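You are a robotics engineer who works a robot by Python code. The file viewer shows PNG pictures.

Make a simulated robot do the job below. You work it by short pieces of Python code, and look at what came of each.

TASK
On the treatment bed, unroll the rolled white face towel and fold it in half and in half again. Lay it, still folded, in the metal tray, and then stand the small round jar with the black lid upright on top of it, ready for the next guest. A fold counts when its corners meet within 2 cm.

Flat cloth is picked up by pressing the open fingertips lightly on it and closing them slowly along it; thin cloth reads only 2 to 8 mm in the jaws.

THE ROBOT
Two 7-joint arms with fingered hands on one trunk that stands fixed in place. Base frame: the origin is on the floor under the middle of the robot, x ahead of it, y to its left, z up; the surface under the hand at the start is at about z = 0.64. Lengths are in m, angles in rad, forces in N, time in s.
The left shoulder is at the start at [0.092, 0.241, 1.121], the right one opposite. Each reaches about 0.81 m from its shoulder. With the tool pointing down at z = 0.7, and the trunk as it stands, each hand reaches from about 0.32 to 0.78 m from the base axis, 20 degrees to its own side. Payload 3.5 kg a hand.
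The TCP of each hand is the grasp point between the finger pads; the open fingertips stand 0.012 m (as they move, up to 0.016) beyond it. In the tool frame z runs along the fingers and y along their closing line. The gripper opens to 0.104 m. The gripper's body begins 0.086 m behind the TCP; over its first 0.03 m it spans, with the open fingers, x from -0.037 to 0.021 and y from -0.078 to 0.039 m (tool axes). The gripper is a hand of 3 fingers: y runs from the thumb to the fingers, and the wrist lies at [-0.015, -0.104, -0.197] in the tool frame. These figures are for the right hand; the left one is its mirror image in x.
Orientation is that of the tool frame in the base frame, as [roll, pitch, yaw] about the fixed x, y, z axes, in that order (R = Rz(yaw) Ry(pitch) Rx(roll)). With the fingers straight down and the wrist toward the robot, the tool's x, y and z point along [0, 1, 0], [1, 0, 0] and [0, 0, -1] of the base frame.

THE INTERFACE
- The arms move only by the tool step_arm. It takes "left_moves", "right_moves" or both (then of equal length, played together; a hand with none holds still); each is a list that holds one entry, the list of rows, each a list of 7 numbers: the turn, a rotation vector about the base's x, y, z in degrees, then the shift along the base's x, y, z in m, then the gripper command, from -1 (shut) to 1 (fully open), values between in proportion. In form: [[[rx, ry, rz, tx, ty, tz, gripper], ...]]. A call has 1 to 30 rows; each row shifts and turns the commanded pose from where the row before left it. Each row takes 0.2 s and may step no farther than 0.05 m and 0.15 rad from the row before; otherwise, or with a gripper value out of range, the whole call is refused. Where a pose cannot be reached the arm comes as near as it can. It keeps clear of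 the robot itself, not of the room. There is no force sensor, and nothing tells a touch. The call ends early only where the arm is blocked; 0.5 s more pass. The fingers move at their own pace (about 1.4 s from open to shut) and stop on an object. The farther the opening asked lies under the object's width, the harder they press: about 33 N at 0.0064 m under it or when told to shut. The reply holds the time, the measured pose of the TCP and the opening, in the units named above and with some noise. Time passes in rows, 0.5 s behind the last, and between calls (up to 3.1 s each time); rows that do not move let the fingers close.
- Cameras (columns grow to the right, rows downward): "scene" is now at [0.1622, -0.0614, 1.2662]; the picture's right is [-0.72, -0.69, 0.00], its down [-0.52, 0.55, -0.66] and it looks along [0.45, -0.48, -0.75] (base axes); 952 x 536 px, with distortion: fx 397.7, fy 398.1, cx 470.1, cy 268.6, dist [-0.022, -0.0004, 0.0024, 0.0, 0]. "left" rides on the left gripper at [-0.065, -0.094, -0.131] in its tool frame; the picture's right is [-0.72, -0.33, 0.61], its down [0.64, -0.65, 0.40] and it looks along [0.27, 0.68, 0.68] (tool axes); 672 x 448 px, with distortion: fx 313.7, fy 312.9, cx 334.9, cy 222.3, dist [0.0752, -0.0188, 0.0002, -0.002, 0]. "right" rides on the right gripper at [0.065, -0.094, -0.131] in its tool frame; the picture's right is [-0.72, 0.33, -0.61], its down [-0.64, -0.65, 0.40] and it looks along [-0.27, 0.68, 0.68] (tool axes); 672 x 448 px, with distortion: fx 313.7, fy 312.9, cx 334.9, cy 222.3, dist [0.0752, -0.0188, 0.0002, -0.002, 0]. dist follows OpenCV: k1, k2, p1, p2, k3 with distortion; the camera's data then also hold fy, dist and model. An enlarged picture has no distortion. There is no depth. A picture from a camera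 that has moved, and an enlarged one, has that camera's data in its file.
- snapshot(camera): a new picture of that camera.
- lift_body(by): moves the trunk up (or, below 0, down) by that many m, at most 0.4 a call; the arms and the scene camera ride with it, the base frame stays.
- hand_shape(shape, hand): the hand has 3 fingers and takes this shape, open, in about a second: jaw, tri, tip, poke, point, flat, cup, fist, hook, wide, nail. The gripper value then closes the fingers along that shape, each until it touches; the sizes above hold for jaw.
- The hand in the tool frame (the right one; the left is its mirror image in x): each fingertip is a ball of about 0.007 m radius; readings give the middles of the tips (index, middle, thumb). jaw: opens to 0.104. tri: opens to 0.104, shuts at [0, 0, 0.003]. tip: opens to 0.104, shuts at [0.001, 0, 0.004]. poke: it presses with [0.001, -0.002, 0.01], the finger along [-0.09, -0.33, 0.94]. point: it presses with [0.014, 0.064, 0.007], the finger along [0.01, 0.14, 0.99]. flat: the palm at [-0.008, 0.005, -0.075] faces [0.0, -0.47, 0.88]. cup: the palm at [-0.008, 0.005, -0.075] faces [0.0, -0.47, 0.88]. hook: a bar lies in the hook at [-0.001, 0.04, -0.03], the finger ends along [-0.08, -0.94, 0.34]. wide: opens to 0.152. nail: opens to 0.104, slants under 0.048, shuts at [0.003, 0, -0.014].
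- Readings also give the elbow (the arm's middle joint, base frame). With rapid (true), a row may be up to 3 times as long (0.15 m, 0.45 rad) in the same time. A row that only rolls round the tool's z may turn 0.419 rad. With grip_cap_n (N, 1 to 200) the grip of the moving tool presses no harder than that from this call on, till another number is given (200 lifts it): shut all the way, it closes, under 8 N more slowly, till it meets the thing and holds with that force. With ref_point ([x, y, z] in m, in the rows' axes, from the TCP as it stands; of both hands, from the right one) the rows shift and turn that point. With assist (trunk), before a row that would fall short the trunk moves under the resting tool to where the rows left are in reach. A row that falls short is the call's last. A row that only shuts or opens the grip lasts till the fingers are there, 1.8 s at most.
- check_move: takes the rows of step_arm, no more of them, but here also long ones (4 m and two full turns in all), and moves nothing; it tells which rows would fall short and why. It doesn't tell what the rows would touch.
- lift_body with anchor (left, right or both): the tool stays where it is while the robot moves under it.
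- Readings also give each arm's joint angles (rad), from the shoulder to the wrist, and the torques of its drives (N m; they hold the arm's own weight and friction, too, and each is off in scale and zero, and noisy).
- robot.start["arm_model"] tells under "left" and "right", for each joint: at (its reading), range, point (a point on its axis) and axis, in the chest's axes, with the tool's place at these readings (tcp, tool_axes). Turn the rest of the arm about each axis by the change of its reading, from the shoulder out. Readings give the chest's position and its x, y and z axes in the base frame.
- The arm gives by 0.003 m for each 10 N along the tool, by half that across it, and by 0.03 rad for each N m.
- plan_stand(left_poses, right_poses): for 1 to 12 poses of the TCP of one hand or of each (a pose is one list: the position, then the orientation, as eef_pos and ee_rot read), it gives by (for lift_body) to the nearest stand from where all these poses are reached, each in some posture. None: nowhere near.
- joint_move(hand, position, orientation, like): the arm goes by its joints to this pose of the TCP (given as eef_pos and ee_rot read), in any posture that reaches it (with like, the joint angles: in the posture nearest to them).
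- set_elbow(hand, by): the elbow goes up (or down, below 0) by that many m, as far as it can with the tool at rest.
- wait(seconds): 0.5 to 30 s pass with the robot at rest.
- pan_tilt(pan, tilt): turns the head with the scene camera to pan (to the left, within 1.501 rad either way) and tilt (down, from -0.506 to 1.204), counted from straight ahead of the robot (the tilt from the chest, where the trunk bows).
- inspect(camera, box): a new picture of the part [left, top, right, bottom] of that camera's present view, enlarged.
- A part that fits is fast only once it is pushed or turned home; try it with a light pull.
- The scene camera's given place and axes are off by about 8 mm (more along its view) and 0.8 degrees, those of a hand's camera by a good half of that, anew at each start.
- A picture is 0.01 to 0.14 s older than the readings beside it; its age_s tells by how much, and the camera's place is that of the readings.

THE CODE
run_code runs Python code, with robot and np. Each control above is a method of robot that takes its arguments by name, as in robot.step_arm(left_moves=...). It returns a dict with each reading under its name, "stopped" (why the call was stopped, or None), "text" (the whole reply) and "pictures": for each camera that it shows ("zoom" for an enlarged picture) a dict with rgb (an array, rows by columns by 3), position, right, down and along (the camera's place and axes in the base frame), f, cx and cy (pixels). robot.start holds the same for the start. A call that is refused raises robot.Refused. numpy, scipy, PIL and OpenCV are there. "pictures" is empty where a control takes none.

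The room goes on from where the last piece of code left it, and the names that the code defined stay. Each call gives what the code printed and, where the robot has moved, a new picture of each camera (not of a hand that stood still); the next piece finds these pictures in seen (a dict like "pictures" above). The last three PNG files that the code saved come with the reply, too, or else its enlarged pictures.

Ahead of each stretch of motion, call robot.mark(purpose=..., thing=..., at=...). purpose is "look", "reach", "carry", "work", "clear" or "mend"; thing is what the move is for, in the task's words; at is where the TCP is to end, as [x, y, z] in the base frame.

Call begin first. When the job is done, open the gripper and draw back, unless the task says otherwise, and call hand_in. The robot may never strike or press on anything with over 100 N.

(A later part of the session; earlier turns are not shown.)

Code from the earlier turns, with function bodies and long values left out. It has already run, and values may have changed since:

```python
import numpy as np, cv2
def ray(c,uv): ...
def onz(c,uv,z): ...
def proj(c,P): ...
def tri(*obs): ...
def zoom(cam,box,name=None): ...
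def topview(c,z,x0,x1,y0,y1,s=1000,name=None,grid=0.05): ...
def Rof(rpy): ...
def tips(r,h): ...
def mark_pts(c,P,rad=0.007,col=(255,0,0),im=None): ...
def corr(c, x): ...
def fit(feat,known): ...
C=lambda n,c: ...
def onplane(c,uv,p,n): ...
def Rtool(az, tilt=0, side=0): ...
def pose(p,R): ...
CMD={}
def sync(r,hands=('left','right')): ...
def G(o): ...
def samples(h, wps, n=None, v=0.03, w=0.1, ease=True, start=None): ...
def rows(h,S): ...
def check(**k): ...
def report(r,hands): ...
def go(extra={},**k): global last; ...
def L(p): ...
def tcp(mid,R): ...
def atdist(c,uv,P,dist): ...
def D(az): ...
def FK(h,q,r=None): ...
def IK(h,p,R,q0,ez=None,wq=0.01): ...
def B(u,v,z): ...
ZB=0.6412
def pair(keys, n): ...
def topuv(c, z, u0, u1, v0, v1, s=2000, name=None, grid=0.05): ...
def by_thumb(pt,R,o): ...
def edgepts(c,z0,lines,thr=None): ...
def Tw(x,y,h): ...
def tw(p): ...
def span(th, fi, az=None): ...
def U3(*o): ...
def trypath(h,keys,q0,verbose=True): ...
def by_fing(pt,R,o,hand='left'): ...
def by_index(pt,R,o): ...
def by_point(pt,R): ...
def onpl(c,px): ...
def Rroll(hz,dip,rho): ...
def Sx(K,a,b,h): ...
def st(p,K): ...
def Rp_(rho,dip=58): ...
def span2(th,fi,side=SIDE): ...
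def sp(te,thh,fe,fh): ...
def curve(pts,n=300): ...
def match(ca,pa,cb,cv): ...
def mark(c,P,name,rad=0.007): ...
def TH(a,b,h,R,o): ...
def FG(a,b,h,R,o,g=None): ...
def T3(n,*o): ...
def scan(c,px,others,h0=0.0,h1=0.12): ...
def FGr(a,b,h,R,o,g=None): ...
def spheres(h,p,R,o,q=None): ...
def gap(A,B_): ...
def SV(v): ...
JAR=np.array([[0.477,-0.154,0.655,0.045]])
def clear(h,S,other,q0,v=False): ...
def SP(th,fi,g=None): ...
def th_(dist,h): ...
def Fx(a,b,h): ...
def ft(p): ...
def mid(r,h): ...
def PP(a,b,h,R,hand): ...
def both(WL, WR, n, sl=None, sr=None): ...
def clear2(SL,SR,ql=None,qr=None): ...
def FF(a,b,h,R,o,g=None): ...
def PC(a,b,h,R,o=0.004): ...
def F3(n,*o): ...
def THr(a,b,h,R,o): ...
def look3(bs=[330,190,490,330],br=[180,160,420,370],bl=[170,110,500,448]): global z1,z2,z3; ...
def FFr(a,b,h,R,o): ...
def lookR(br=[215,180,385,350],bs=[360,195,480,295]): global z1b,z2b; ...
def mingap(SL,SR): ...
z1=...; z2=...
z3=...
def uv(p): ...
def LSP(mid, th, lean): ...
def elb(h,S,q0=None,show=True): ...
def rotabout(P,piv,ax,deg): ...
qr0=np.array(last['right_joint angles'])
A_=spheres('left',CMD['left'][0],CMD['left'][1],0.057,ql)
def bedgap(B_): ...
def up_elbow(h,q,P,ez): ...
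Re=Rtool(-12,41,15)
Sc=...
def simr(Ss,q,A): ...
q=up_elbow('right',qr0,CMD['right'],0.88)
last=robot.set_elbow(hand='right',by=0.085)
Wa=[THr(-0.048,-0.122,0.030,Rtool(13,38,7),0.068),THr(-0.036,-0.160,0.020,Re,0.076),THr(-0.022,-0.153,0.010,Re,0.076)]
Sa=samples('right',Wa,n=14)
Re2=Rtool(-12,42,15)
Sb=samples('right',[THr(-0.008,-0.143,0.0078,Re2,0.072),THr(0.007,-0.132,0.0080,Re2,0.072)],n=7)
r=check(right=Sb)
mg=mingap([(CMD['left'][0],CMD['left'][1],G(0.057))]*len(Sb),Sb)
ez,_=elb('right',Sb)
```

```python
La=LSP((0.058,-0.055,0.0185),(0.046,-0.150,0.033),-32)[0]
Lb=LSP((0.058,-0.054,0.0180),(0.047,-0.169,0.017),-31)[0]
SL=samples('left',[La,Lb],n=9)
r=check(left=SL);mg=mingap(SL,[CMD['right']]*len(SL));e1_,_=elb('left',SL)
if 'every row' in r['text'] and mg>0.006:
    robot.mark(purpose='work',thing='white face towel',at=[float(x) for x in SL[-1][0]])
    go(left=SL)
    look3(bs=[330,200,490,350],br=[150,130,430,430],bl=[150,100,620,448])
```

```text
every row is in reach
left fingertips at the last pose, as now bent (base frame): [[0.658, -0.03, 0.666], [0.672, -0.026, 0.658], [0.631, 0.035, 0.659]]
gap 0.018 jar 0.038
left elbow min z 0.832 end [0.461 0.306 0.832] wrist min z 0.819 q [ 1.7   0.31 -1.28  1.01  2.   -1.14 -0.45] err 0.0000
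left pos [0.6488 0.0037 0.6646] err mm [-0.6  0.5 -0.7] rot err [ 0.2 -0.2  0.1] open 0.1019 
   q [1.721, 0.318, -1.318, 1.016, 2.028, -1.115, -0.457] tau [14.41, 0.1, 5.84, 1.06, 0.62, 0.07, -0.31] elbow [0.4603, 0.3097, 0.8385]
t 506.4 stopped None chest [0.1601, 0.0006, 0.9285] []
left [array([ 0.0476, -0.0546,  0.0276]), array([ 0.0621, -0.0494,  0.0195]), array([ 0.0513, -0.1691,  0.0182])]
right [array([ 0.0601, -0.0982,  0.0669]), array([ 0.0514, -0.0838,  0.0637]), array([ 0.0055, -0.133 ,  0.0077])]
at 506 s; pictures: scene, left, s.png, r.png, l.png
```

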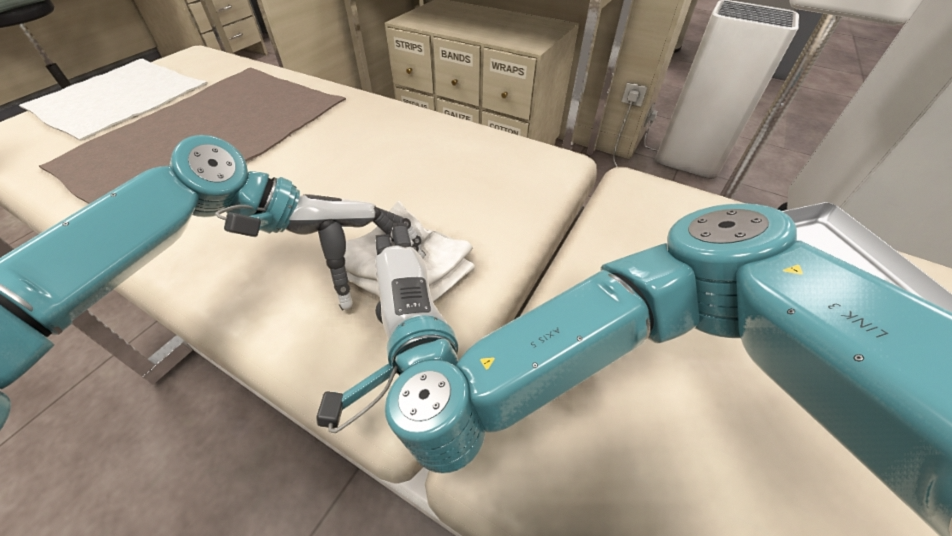

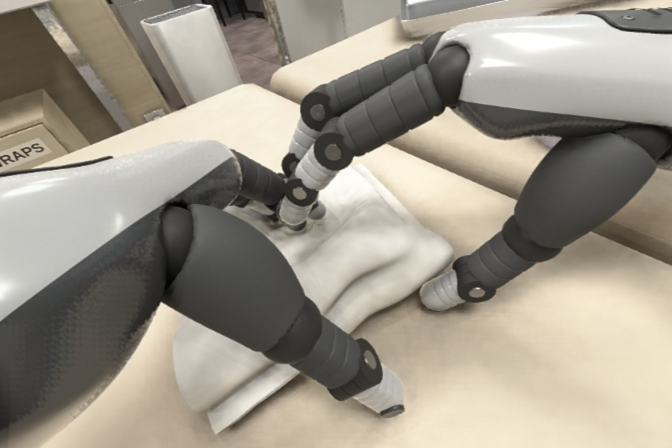

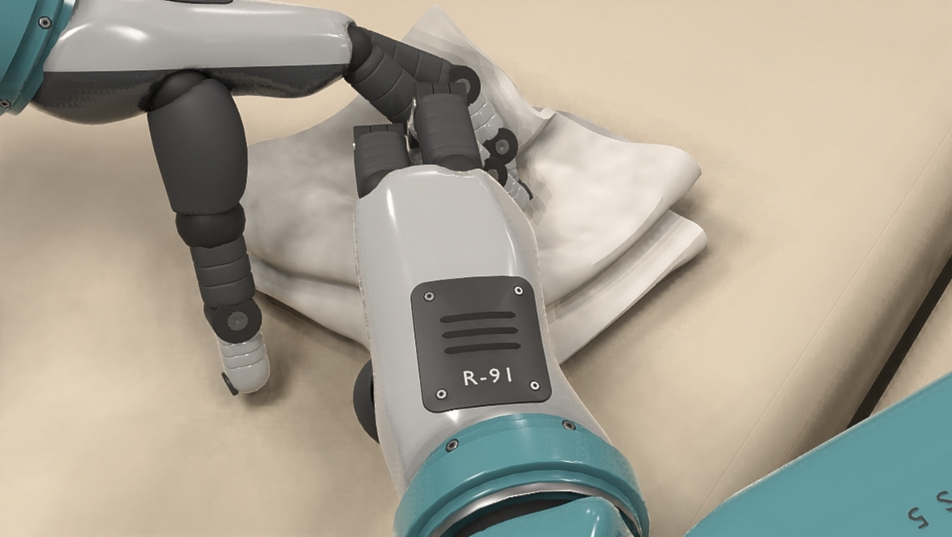

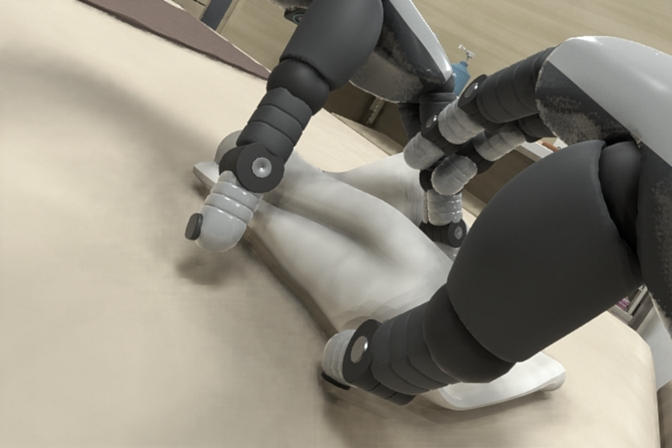

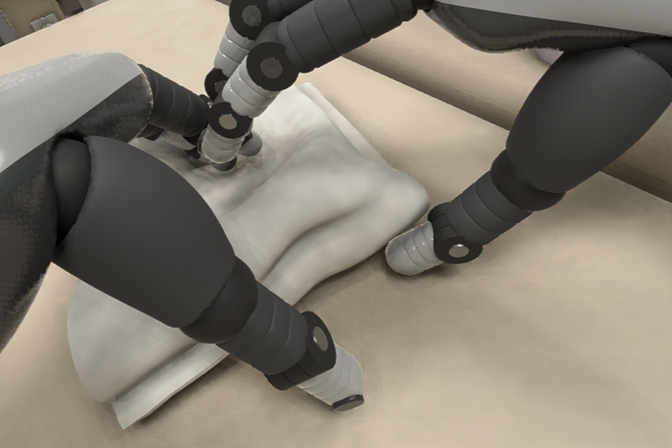

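```python
for hh in (0.02,0.03,0.04): print('corner',ft(onz(z3,(428,203),ZB+hh)))
F3('Ulow',(z1,(705,238)),(z2,(563,380)),(z3,(305,85)))
print('Uflap',ft(onz(z1,(700,168),ZB+0.028)),ft(onz(z1,(700,168),ZB+0.035)))
F3('open crease low',(z2,(194,166)),(z3,(121,425)))
z2b=C('right',zoom('right',[240,230,450,420],'r.png'))
z3b=C('left',zoom('left',[300,170,520,330],'l.png'))
```

```text
corner [-0.0098 -0.1247  0.02  ]
corner [-0.0048 -0.1314  0.03  ]
corner [ 0.0002 -0.1382  0.04  ]
Ulow [-0.0036  0.0017  0.0091] [0.0014, 0.0022, 0.0018]
Uflap [0.0124 0.0119 0.028 ] [0.0073 0.0073 0.035 ]
open crease low [ 0.1286 -0.1526  0.006 ] [0.0013, 0.0013]
at 506 s; pictures: r.png, l.png
```

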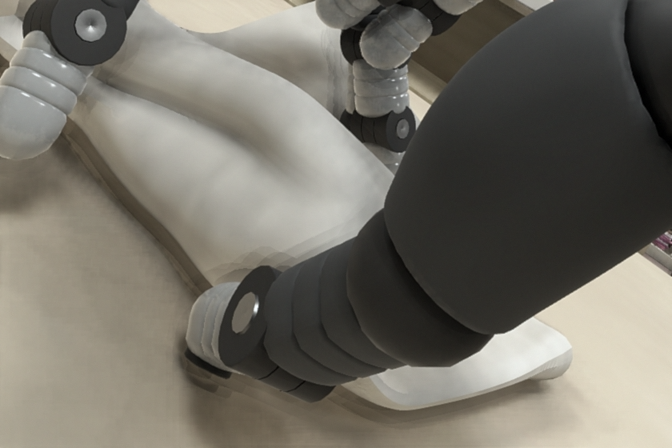

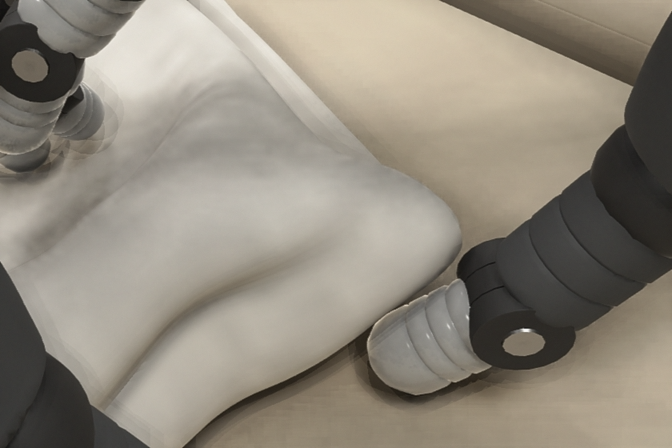

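```python
for px in [(400,232),(380,250),(350,268),(320,282),(295,302),(225,355),(160,403)]:
    print('outer',ft(onz(z3,px,ZB+0.008)),ft(onz(z3,px,ZB+0.016)))
val=curve([(100,88),(150,112),(200,135),(250,158),(280,178)])
for px in [(310,250),(250,275),(200,305),(160,338),(120,385)]:
    P_,e_=scan(z3b,px,[(z2b,val)],0.0,0.06);print('valley',px,ft(P_),e_)
low=curve([(66,135),(100,180),(150,228),(200,280)])
for px in [(360,340),(300,375),(250,398),(210,425)]:
    P_,e_=scan(z3b,px,[(z2b,low)],0.0,0.04);print('outer',px,ft(P_),e_)
crest=curve([(150,10),(200,40),(260,68),(320,110),(360,160),(385,200)])
for px in [(260,170),(200,215),(140,255),(90,300)]:
    P_,e_=scan(z3b,px,[(z2b,crest)],0.01,0.07);print('crest',px,ft(P_),e_)
```

```text
outer [ 0.0032 -0.125   0.008 ] [ 0.0061 -0.1299  0.016 ]
outer [ 0.015  -0.1294  0.008 ] [ 0.0174 -0.1342  0.016 ]
outer [ 0.03  -0.132  0.008] [ 0.0315 -0.1365  0.016 ]
outer [ 0.0437 -0.1327  0.008 ] [ 0.0446 -0.1373  0.016 ]
outer [ 0.0561 -0.1367  0.008 ] [ 0.0564 -0.1411  0.016 ]
outer [ 0.0877 -0.1459  0.008 ] [ 0.0863 -0.1497  0.016 ]
outer [ 0.1136 -0.153   0.008 ] [ 0.1109 -0.1566  0.016 ]
valley (310, 250) [ 0.0209 -0.1245  0.034 ] 0.0006
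valley (250, 275) [ 0.032  -0.1223  0.0305] 0.0002
valley (200, 305) [ 0.0424 -0.1223  0.0275] 0.0001
valley (160, 338) [ 0.0514 -0.1237  0.0245] 0.0002
valley (120, 385) [ 0.0612 -0.1283  0.022 ] 0.0001
outer (360, 340) [ 0.0153 -0.1317  0.0115] 0.0032
outer (300, 375) [ 0.0278 -0.131   0.0065] 0.0001
outer (250, 398) [ 0.0383 -0.1301  0.004 ] 0.0001
outer (210, 425) [ 0.0476 -0.1317  0.003 ] 0.0
crest (260, 170) [ 0.0246 -0.1135  0.0465] 0.0
crest (200, 215) [ 0.0383 -0.1193  0.0475] 0.0002
crest (140, 255) [ 0.0505 -0.1221  0.0465] 0.0001
crest (90, 300) [ 0.0611 -0.1253  0.044 ] 0.0001
at 506 s; pictures: none, as the robot has not moved
```

```python
def THl(a,b,h,R,o): return (by_thumb(Fx(a,b,h),R,o)+np.array([0.0030,0.0,0.0008]),R,G(o))
Rw=Rtool(10,38,8);Rp=Rtool(-55,36,-20)
WR=[THr(-0.028,-0.146,0.014,Rtool(-10,41,15),0.070),THr(-0.052,-0.120,0.020,Rtool(0,39,12),0.062),THr(-0.060,-0.086,0.020,Rw,0.055),THr(-0.060,-0.082,0.018,Rw,0.055)]
WL=[LSP((0.060,-0.052,0.034),(0.049,-0.169,0.026),-31)[0],THl(0.040,-0.170,0.034,Rtool(-61,14,-28),0.085),THl(0.020,-0.160,0.026,Rtool(-57,29,-22),0.062),THl(0.011,-0.150,0.0125,Rp,0.054)]
SL,SR=both(WL,WR,18)
r=check(left=SL,right=SR);mg=mingap(SL,SR);ez,_=elb('right',SR);e1_,qle=elb('left',SL)
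# later poses, for clearance only
Lp=THl(0.014,-0.128,0.010,Rp,0.02);Lu=THl(0.016,-0.122,0.062,Rp,0.02)
for a_,b_ in [(Lp,WR[-1]),(Lu,WR[-1]),(Lu,THr(0.006,-0.075,0.009,Rw,0.055)),(THl(0.014,-0.138,0.014,Rp,0.04),THr(0.006,-0.075,0.009,Rw,0.055))]: mingap([a_],[b_])
if 'every row' in r['text'] and mg>0.008 and min(ez,e1_)>0.75:
    robot.mark(purpose='mend',thing='white face towel',at=[float(x) for x in SL[-1][0]])
    go(left=SL,right=SR)
    look3(bs=[330,200,490,350],br=[150,130,430,430],bl=[200,150,560,448])
```

```text
every row is in reach
left fingertips at the last pose, as now bent (base frame): [[0.634, -0.043, 0.708], [0.651, -0.04, 0.707], [0.585, 0.036, 0.64]]
right fingertips at the last pose, as now bent (base frame): [[0.621, -0.056, 0.708], [0.624, -0.073, 0.705], [0.553, -0.074, 0.654]]
gap 0.017 jar 0.022
right elbow min z 0.804 end [ 0.419 -0.411  0.855] wrist min z 0.749 q [ 1.81  0.69 -1.98  2.34 -0.29 -1.41  1.91] err 0.0000
left elbow min z 0.770 end [0.382 0.408 0.77 ] wrist min z 0.761 q [ 1.35  0.67 -1.16  1.7   1.91 -0.43 -0.6 ] err 0.0000
gap 0.022 jar 0.022
gap 0.017 jar 0.022
gap 0.004 jar 0.008
gap 0.014 jar 0.008
left pos [ 0.6121 -0.0022  0.6754] err mm [-1.  -1.  -1.4] rot err [0.2 0.1 0.2] open 0.0542 
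   q [1.356, 0.675, -1.164, 1.712, 1.897, -0.424, -0.586] tau [10.94, 1.65, 6.98, 2.33, 0.42, 0.68, -0.26] elbow [0.3825, 0.4065, 0.7697]
right pos [ 0.5847 -0.069   0.6836] err mm [-1.  -0.5  1.3] rot err [ 0.1 -0.1 -0.1] open 0.0552 
   q [1.817, 0.688, -1.979, 2.346, -0.293, -1.414, 1.908] tau [10.3, 0.34, 5.31, 1.84, -0.84, -0.22, 0.07] elbow [0.4175, -0.4104, 0.8573]
t 510.4 stopped None chest [0.1611, -0.001, 0.9268] []
left [array([ 0.0145, -0.094 ,  0.0525]), array([ 0.0311, -0.0921,  0.0482]), array([ 0.0124, -0.1495,  0.0109])]
right [array([-0.0074, -0.0728,  0.0625]), array([-0.011 , -0.0559,  0.0595]), array([-0.0621, -0.083 ,  0.019 ])]
at 510 s; pictures: scene, right, left, s.png, r.png, l.png
```

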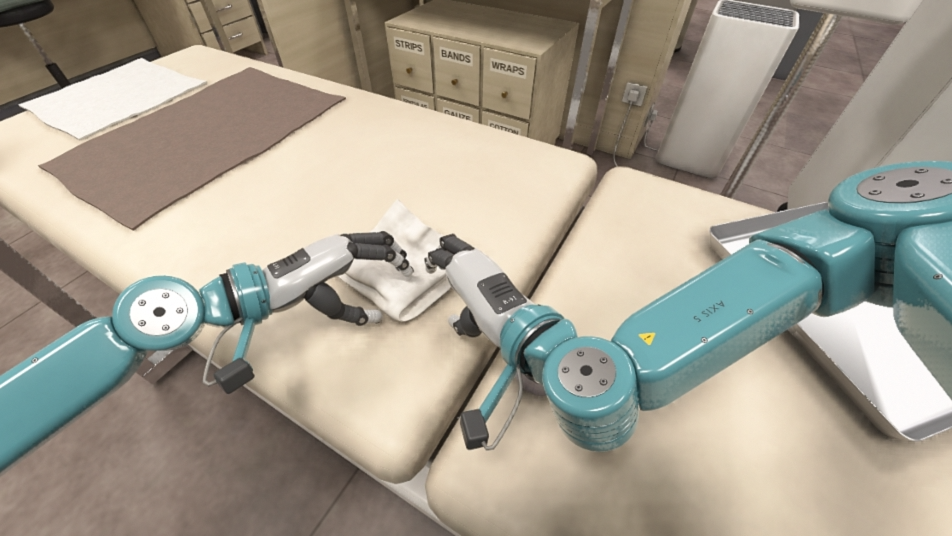

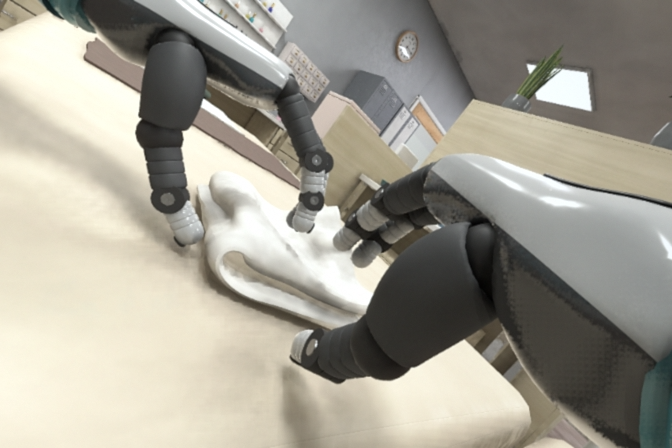

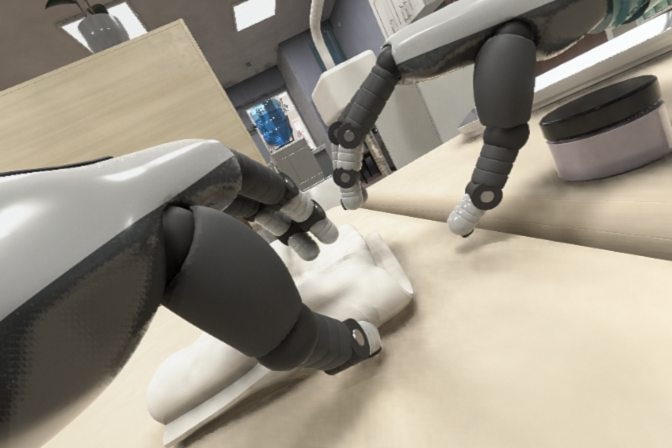

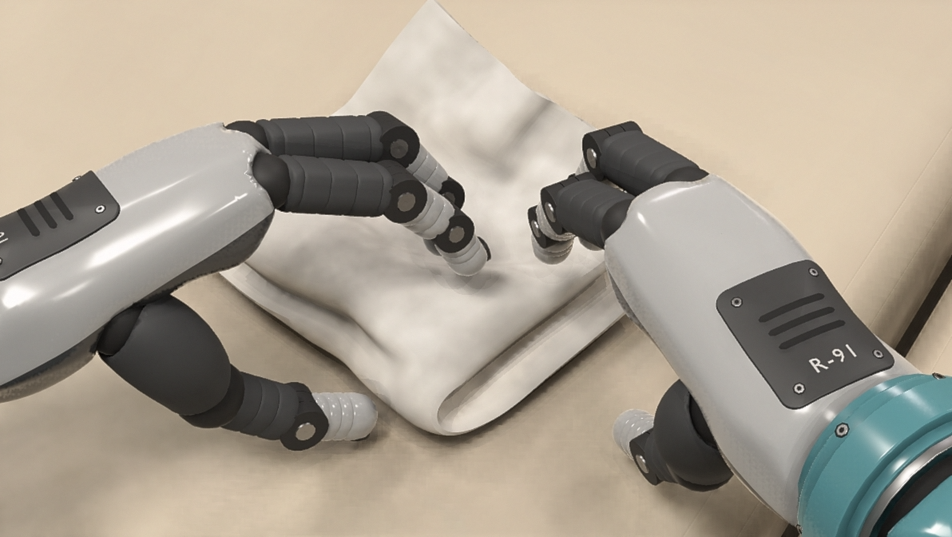

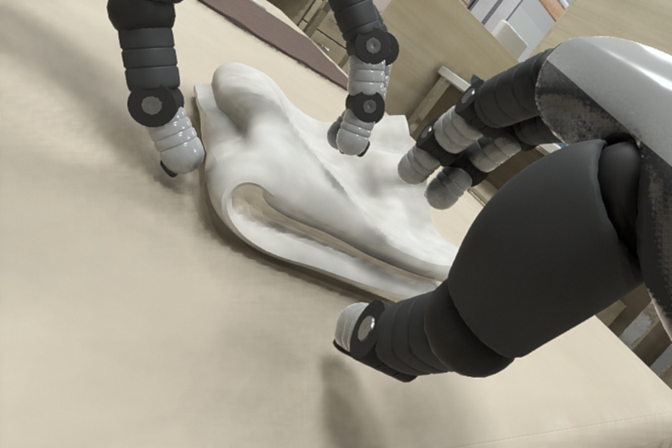

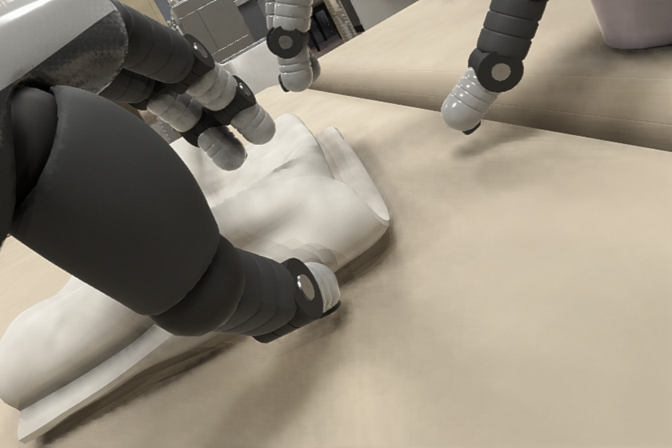

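```python
F3('corner',(z1,(440,425)),(z2,(226,200)),(z3,(387,219)))
lo_=curve([(228,195),(228,215),(245,242),(280,260),(330,278),(390,298)])
for px in [(447,433),(470,429),(500,412),(540,383),(590,345)]:
    P_,e_=scan(z1,px,[(z2,lo_)],0,0.04);print('low edge',px,ft(P_),e_)
fl_=curve([(232,188),(248,182),(265,198),(290,220),(340,240),(400,262)])
for px in [(445,405),(470,385),(500,355),(540,322),(590,285)]:
    P_,e_=scan(z1,px,[(z2,fl_)],0,0.05);print('flap edge',px,ft(P_),e_)
for px in [(420,424),(385,398),(350,365),(300,333),(250,297)]:
    print('outer',ft(onz(z1,px,ZB+0.010)))
```

```text
corner [-0.0124 -0.1308  0.0135] [0.0018, 0.0019, 0.0035]
low edge (447, 433) [-0.0175 -0.1308  0.0175] 0.0001
low edge (470, 429) [-0.0154 -0.121   0.008 ] 0.0001
low edge (500, 412) [-0.014  -0.1075  0.004 ] 0.0001
low edge (540, 383) [-0.0134 -0.0891  0.004 ] 0.0001
low edge (590, 345) [-0.0132 -0.0654  0.006 ] 0.0001
flap edge (445, 405) [-0.0127 -0.1271  0.0255] 0.0001
flap edge (470, 385) [-0.0083 -0.1142  0.0205] 0.0001
flap edge (500, 355) [-0.0009 -0.0964  0.015 ] 0.0001
flap edge (540, 322) [ 0.0012 -0.0767  0.0155] 0.0001
flap edge (590, 285) [ 0.0008 -0.0533  0.0185] 0.0002
outer [-0.0033 -0.1335  0.01  ]
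outer [ 0.0141 -0.1366  0.01  ]
outer [ 0.0348 -0.138   0.01  ]
outer [ 0.0595 -0.1439  0.01  ]
outer [ 0.0869 -0.1489  0.01  ]
at 510 s; pictures: none, as the robot has not moved
```

```python
def PCl(a,b,h,R,o): return (tcp(Fx(a,b,h),R)+np.array([0.0022,0.0005,0.0012]),R,G(o) if o>0 else -1.0)
Rp=Rtool(-55,35,-20);Rp2=Rtool(-55,40,-20)
S1=samples('left',[PCl(0.011,-0.124,0.0225,Rp,0.036)],n=4)
S1+=samples('left',[PCl(0.011,-0.123,0.0195,Rp2,0.020)],n=4,start=S1[-1])
S1+=[(S1[-1][0],S1[-1][1],-1.0)]*3
r=check(left=S1);mg=mingap(S1,[CMD['right']]*len(S1));e1_,_=elb('left',S1)
if 'every row' in r['text'] and mg>0.008 and e1_>0.735:
    robot.mark(purpose='reach',thing='white face towel',at=[float(x) for x in S1[-1][0]])
    go(left=S1,extra=dict(grip_cap_n=6))
    look3(bs=[330,200,490,350],br=[150,130,430,430],bl=[200,150,560,448])
```

```text
every row is in reach
left fingertips at the last pose, as now bent (base frame): [[0.618, -0.028, 0.684], [0.633, -0.022, 0.679], [0.592, 0.019, 0.639]]
gap 0.018 jar 0.022
left elbow min z 0.743 end [0.365 0.403 0.743] wrist min z 0.735 q [ 1.22  0.65 -1.05  1.7   1.99 -0.43 -0.79] err 0.0000
left pos [ 0.6087 -0.0014  0.6634] err mm [ 0.2  0.5 -1. ] rot err [ 0.1 -0.   0.1] open 0.0195 
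   q [1.22, 0.649, -1.054, 1.695, 1.979, -0.431, -0.787] tau [10.65, 2.48, 6.59, 3.15, 0.56, 0.46, -0.25] elbow [0.3604, 0.4003, 0.7451]
t 513.5 stopped None chest [0.1611, -0.0009, 0.9268] []
left [array([ 0.0091, -0.1118,  0.0298]), array([ 0.0263, -0.1098,  0.0284]), array([ 0.0113, -0.1347,  0.0123])]
right [array([-0.0074, -0.0729,  0.0625]), array([-0.0109, -0.056 ,  0.0595]), array([-0.0621, -0.0831,  0.019 ])]
at 514 s; pictures: scene, left, s.png, r.png, l.png
```

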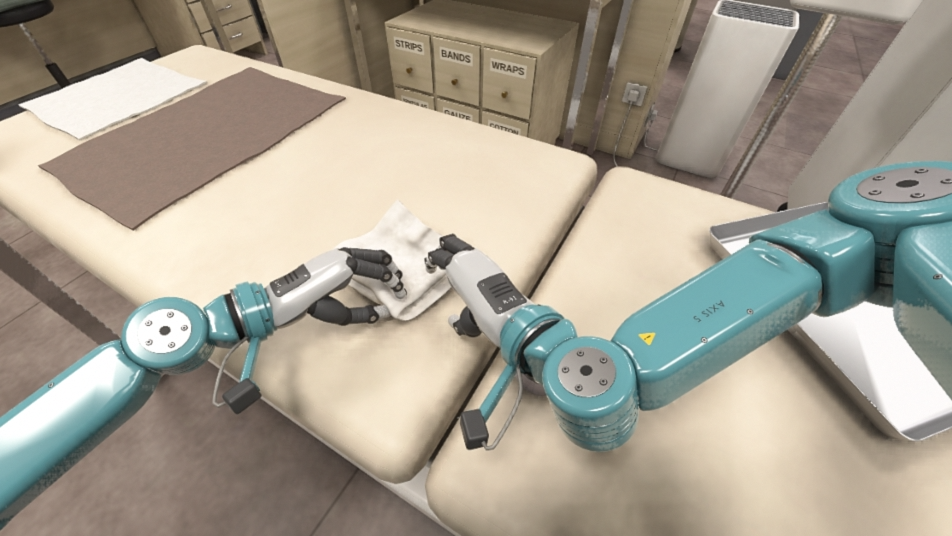

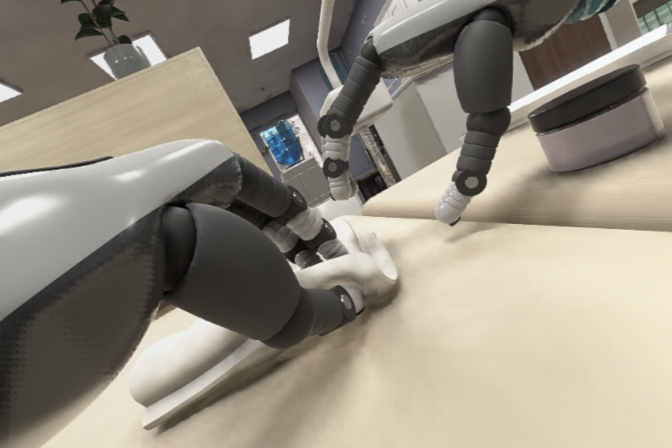

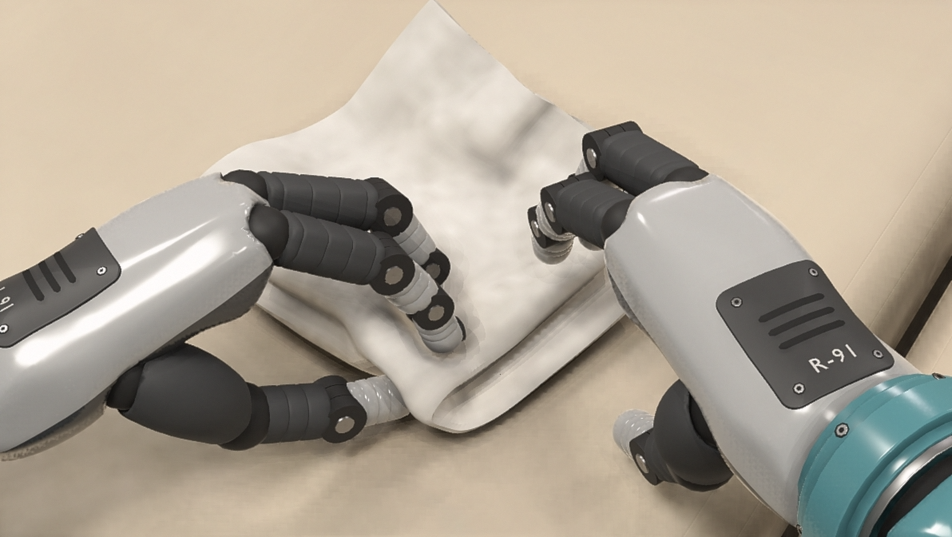

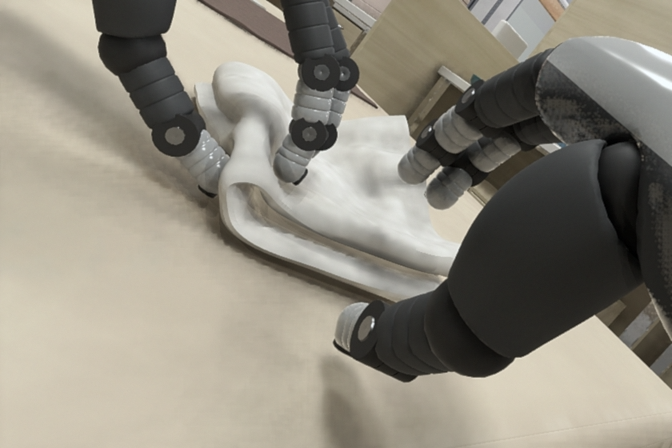

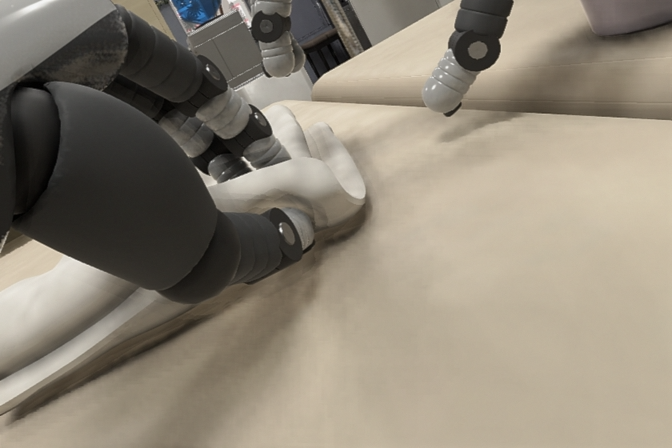

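```python
Rp3=Rtool(-55,44,-20)
S1=samples('left',[PCl(0.012,-0.120,0.045,Rtool(-55,42,-20),0),PCl(0.013,-0.113,0.076,Rp3,0)],n=8)
r=check(left=S1);mg=mingap([(a,b,G(0.02)) for a,b,c in S1],[CMD['right']]*len(S1));e1_,_=elb('left',S1)
if 'every row' in r['text'] and mg>0.008 and e1_>0.735:
    robot.mark(purpose='work',thing='white face towel',at=[float(x) for x in S1[-1][0]])
    go(left=S1)
    look3(bs=[330,180,490,350],br=[150,90,430,400],bl=[200,150,560,448])
```

```text
every row is in reach
left fingertips at the last pose, as now bent (base frame): [[0.615, -0.023, 0.728], [0.631, -0.018, 0.727], [0.607, -0.003, 0.709]]
gap 0.020 jar 0.022
left elbow min z 0.744 end [0.377 0.406 0.76 ] wrist min z 0.738 q [ 1.3   0.66 -1.04  1.76  1.97 -0.4  -0.69] err 0.0000
left pos [ 0.6128 -0.0093  0.7189] err mm [-1.9  0.5 -1.9] rot err [0.3 0.3 0.1] open 0.0143 
   q [1.306, 0.667, -1.056, 1.763, 1.96, -0.398, -0.679] tau [11.33, 2.07, 6.95, 2.97, 0.49, 0.64, -0.25] elbow [0.3779, 0.4085, 0.7654]
t 515.6 stopped None chest [0.1609, -0.0009, 0.9273] []
left [array([ 0.0094, -0.1059,  0.0858]), array([ 0.0246, -0.1035,  0.0818]), array([ 0.012 , -0.1228,  0.0689])]
right [array([-0.0074, -0.0729,  0.0625]), array([-0.0109, -0.056 ,  0.0595]), array([-0.0621, -0.0831,  0.019 ])]
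at 516 s; pictures: scene, left, s.png, r.png, l.png
```

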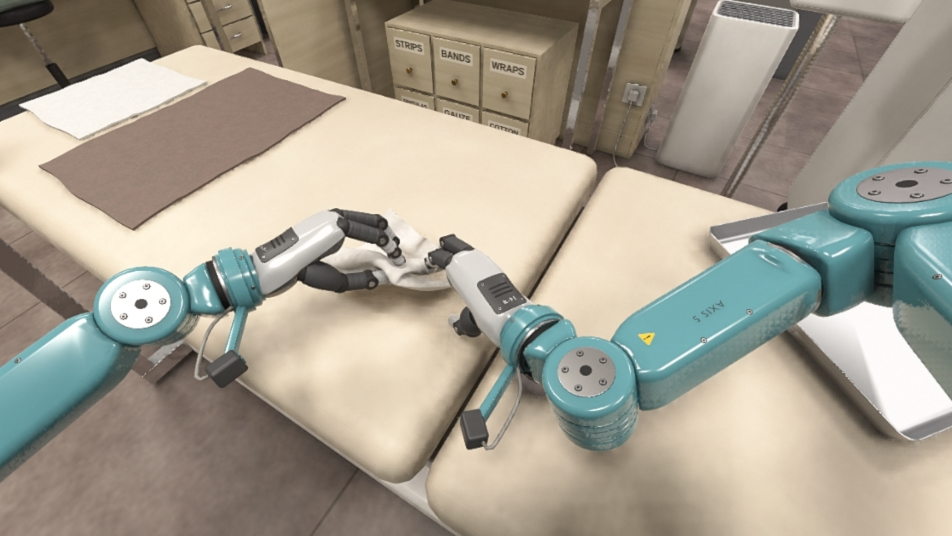

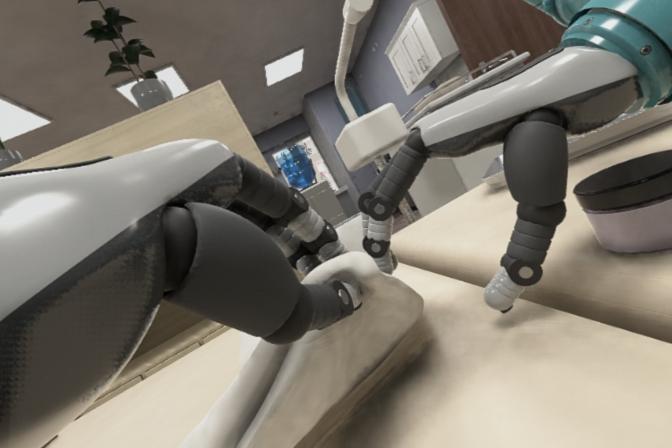

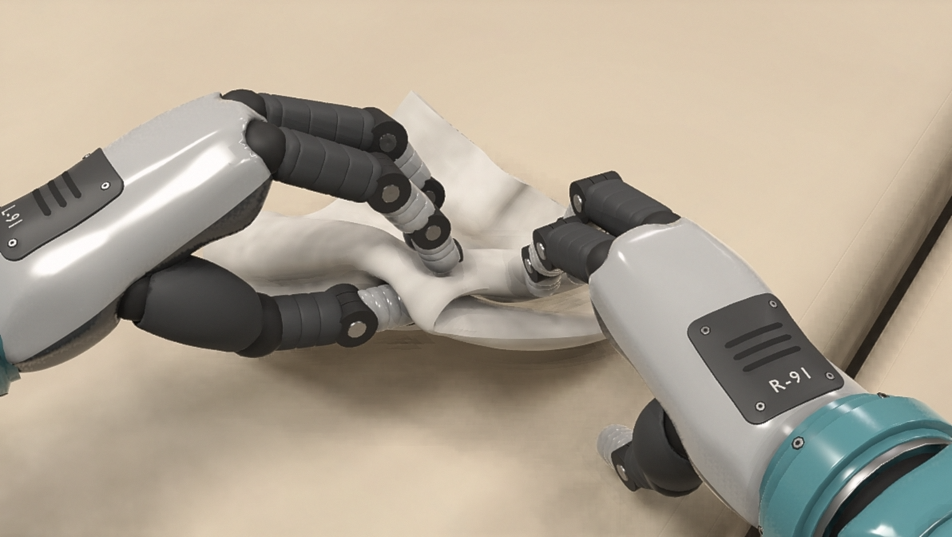

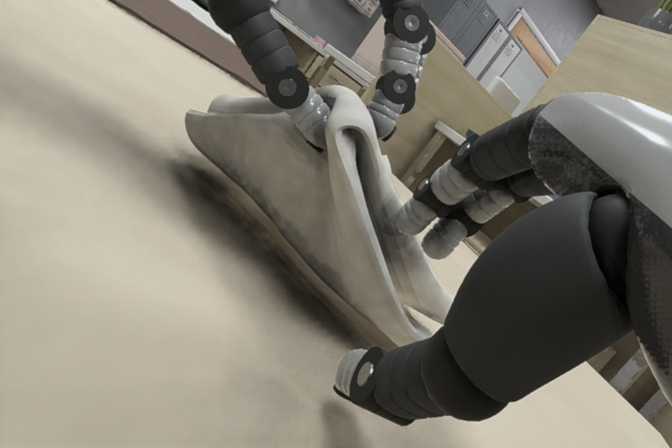

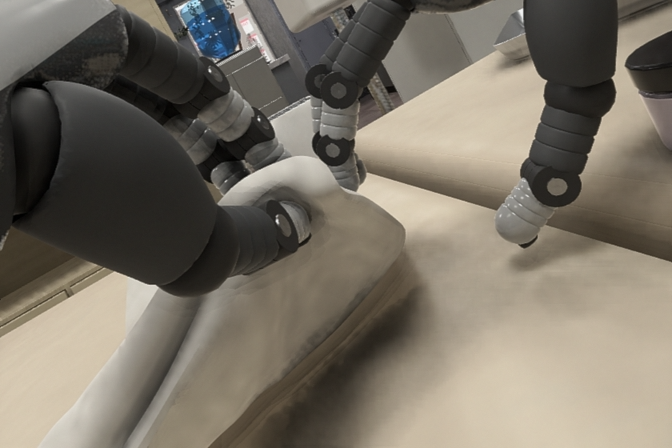

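```python
lo_=curve([(338,135),(338,165),(350,205),(368,250),(388,295),(408,330),(425,345)])
for px in [(438,330),(470,339),(500,344),(530,346),(565,344),(600,336)]:
    P_,e_=scan(z1,px,[(z2,lo_)],0,0.1);print('low edge',px,ft(P_),e_)
fl_=curve([(355,128),(368,160),(380,205),(392,255),(410,295),(440,320)])
for px in [(460,296),(490,292),(520,298)]:
    P_,e_=scan(z1,px,[(z2,fl_)],0,0.1);print('flap edge',px,ft(P_),e_)
lo3=curve([(345,188),(375,205),(403,228),(403,245)])
for px in [(470,339),(500,344),(530,346),(565,344),(600,336)]:
    P_,e_=scan(z1,px,[(z3,lo3)],0,0.1);print('low edge L',px,ft(P_),e_)
```

```text
low edge (438, 330) [-0.0104 -0.1224  0.075 ] 0.0001
low edge (470, 339) [-0.0119 -0.1112  0.062 ] 0.0002
low edge (500, 344) [-0.0156 -0.1011  0.054 ] 0.0002
low edge (530, 346) [-0.0187 -0.09    0.0465] 0.0002
low edge (565, 344) [-0.0209 -0.0752  0.0375] 0.0001
low edge (600, 336) [-0.0204 -0.0576  0.0275] 0.0001
flap edge (460, 296) [-0.002  -0.1068  0.0745] 0.0001
flap edge (490, 292) [-0.0001 -0.0931  0.0645] 0.0001
flap edge (520, 298) [-0.003  -0.0821  0.055 ] 0.0002
low edge L (470, 339) [-0.0115 -0.111   0.0615] 0.0001
low edge L (500, 344) [-0.0144 -0.1005  0.0525] 0.0002
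low edge L (530, 346) [-0.0159 -0.0884  0.0425] 0.0001
low edge L (565, 344) [-0.0173 -0.0728  0.032 ] 0.0002
low edge L (600, 336) [-0.0172 -0.0552  0.0225] 0.0
at 516 s; pictures: none, as the robot has not moved
```

```python
Rq=Rtool(14,35,6)
WR=[THr(-0.050,-0.070,0.022,Rtool(11,37,8),0.058),THr(-0.024,-0.066,0.014,Rq,0.060),THr(0.005,-0.068,0.0105,Rq,0.060)]
SR=samples('right',WR,n=11)
r=check(right=SR);mg=mingap([(CMD['left'][0],CMD['left'][1],G(0.016))]*len(SR),SR);ez,_=elb('right',SR)
if 'every row' in r['text'] and mg>0.008 and ez>0.76:
    robot.mark(purpose='reach',thing='white face towel',at=[float(x) for x in SR[-1][0]])
    go(right=SR)
    look3(bs=[330,180,490,350],br=[130,90,450,420],bl=[200,150,560,448])
```

```text
every row is in reach
right fingertips at the last pose, as now bent (base frame): [[0.681, -0.036, 0.693], [0.686, -0.052, 0.692], [0.627, -0.056, 0.653]]
gap 0.020 jar 0.017
right elbow min z 0.856 end [ 0.438 -0.392  0.872] wrist min z 0.772 q [ 1.89  0.61 -1.94  2.08 -0.13 -1.15  1.89] err 0.0000
right pos [ 0.6532 -0.0497  0.6759] err mm [ 0.4 -0.5  1. ] rot err [ 0.2 -0.4 -0.1] open 0.0597 
   q [1.876, 0.616, -1.923, 2.079, -0.14, -1.143, 1.876] tau [11.81, -0.6, 6.11, 0.98, -0.83, -0.14, 0.1] elbow [0.4346, -0.3929, 0.8669]
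t 518.5 stopped None chest [0.1591, 0.0002, 0.9287] []
left [array([ 0.0094, -0.106 ,  0.0858]), array([ 0.0247, -0.1036,  0.0818]), array([ 0.012 , -0.1229,  0.0689])]
right [array([ 0.0653, -0.0609,  0.0535]), array([ 0.0629, -0.0441,  0.0516]), array([ 0.004 , -0.0687,  0.0099])]
at 519 s; pictures: scene, right, s.png, r.png, l.png
```

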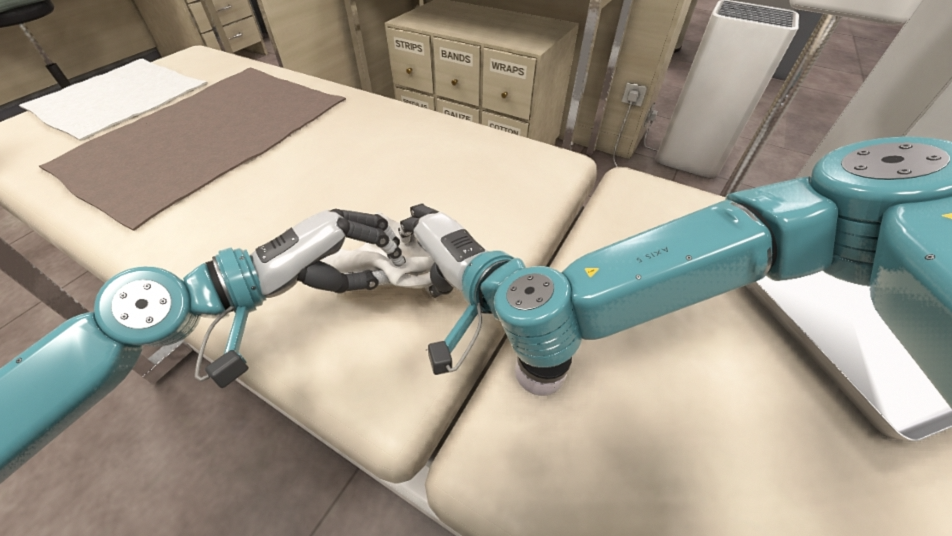

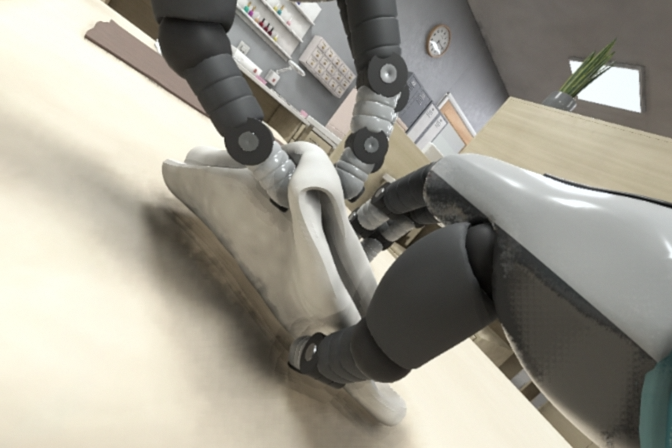

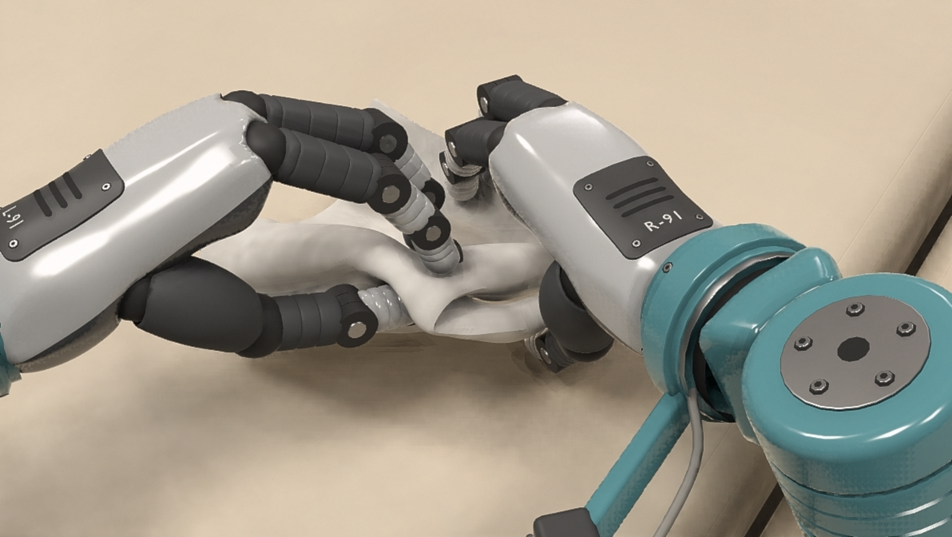

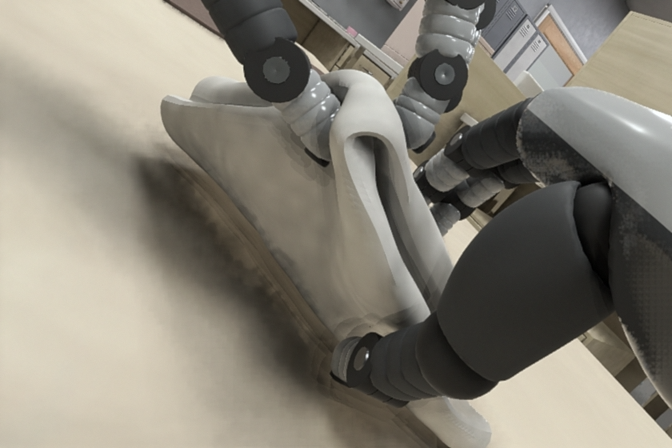

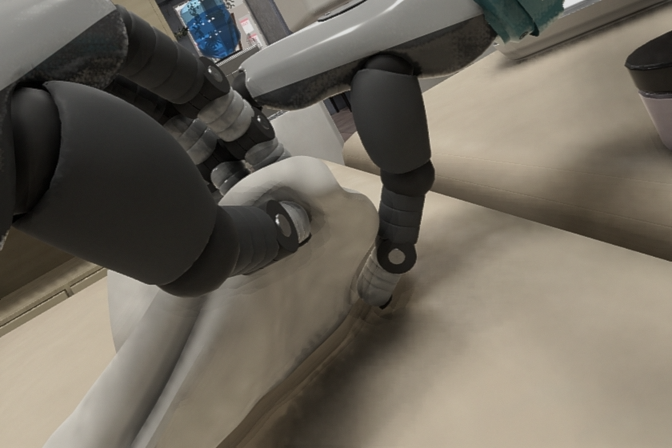

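```python
lo_=curve([(345,140),(345,175),(360,215),(380,260),(398,300),(405,325)])
for px in [(438,330),(470,336),(500,338),(520,337),(540,330)]:
    P_,e_=scan(z1,px,[(z2,lo_)],0,0.1);print('low edge',px,ft(P_),e_)
print('Ulow',[ft(onz(z2,(482,440),ZB+hh)) for hh in (0.008,0.015)])
z2b=C('right',zoom('right',[260,260,420,430],'r.png'))
z3b=C('left',zoom('left',[340,240,500,380],'l.png'))
z1b=C('scene',zoom('scene',[385,235,475,305],'s.png'))
```

```text
low edge (438, 330) [-0.009  -0.1217  0.0735] 0.0001
low edge (470, 336) [-0.0123 -0.1112  0.0645] 0.0001
low edge (500, 338) [-0.0162 -0.101   0.0585] 0.0001
low edge (520, 337) [-0.0177 -0.0932  0.054 ] 0.0001
low edge (540, 330) [-0.0151 -0.0823  0.047 ] 0.0001
Ulow [array([-0.0015, -0.0023,  0.008 ]), array([-0.0102, -0.0142,  0.015 ])]
at 519 s; pictures: r.png, l.png, s.png
```

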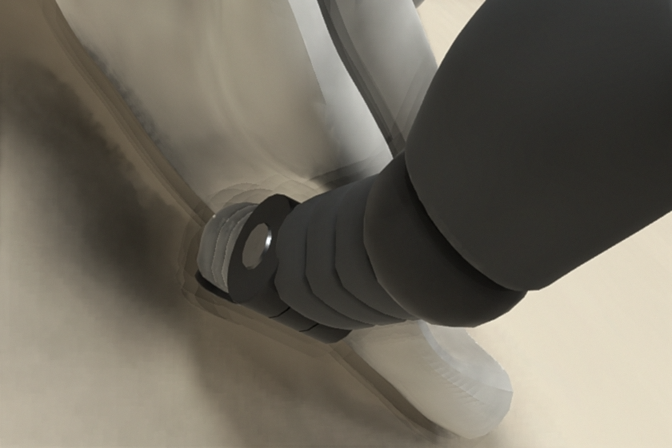

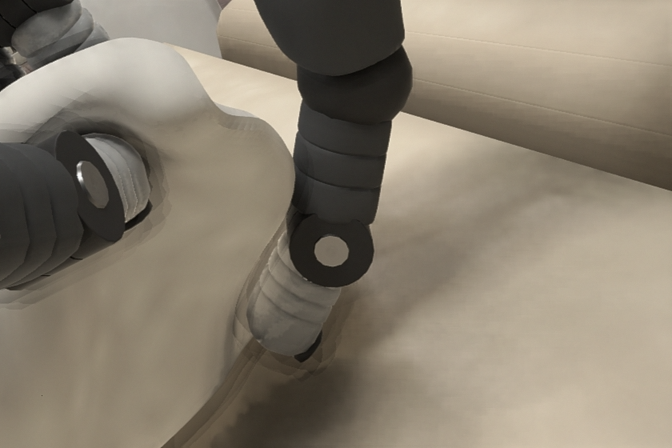

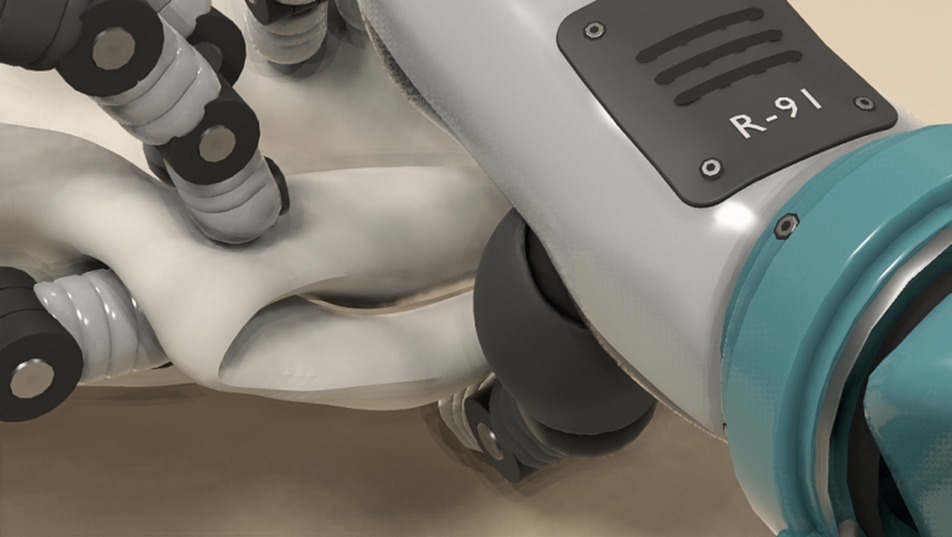

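```python
Rq2=Rtool(21,36,4)
SL,SR=both([PCl(0.012,-0.120,0.058,Rtool(-55,43,-20),0),PCl(0.011,-0.124,0.040,Rtool(-55,41,-20),0)],[THr(0.005,-0.068,0.012,Rtool(18,35,5),0.056),THr(0.005,-0.068,0.0135,Rq2,0.048)],7)
r=check(left=SL,right=SR);mg=mingap([(a,b,G(0.016)) for a,b,c in SL],SR);ez,_=elb('right',SR);e1_,_=elb('left',SL)
if 'every row' in r['text'] and mg>0.008 and ez>0.76 and e1_>0.735:
    robot.mark(purpose='reach',thing='white face towel',at=[float(x) for x in THr(0.005,-0.068,0.0135,Rq2,0.016)[0]])
    go(left=SL,right=SR)
    z2=C('right',zoom('right',[180,150,450,430],'r.png'));z3=C('left',zoom('left',[260,180,540,400],'l.png'));z1=C('scene',zoom('scene',[360,215,490,325],'s.png'))
```

```text
every row is in reach
left fingertips at the last pose, as now bent (base frame): [[0.607, -0.012, 0.691], [0.623, -0.007, 0.687], [0.602, 0.005, 0.675]]
right fingertips at the last pose, as now bent (base frame): [[0.674, -0.031, 0.695], [0.681, -0.046, 0.694], [0.62, -0.058, 0.651]]
gap 0.021 jar 0.012
right elbow min z 0.871 end [ 0.428 -0.403  0.874] wrist min z 0.772 q [ 1.89  0.66 -1.95  2.09 -0.19 -1.03  1.86] err 0.0000
left elbow min z 0.752 end [0.366 0.407 0.752] wrist min z 0.752 q [ 1.25  0.67 -1.05  1.73  1.98 -0.43 -0.75] err 0.0000
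left pos [ 0.6069 -0.0013  0.6844] err mm [-1.1 -0.4 -0.5] rot err [ 0.1 -0.1  0.4] open 0.0142 
   q [1.262, 0.679, -1.077, 1.738, 1.988, -0.403, -0.75] tau [10.28, 1.9, 7.18, 2.63, 0.6, 0.45, -0.32] elbow [0.367, 0.4112, 0.7539]
right pos [ 0.6475 -0.0495  0.6768] err mm [ 0.6 -1.8  2. ] rot err [-0.  -0.2 -0. ] open 0.046 
   q [1.902, 0.656, -1.958, 2.094, -0.195, -1.035, 1.861] tau [11.72, 0.24, 5.96, 1.13, -0.78, -0.16, 0.04] elbow [0.4317, -0.4036, 0.8753]
t 520.4 stopped None chest [0.1608, 0.0004, 0.9275] []
at 520 s; pictures: scene, right, left, r.png, l.png, s.png
```

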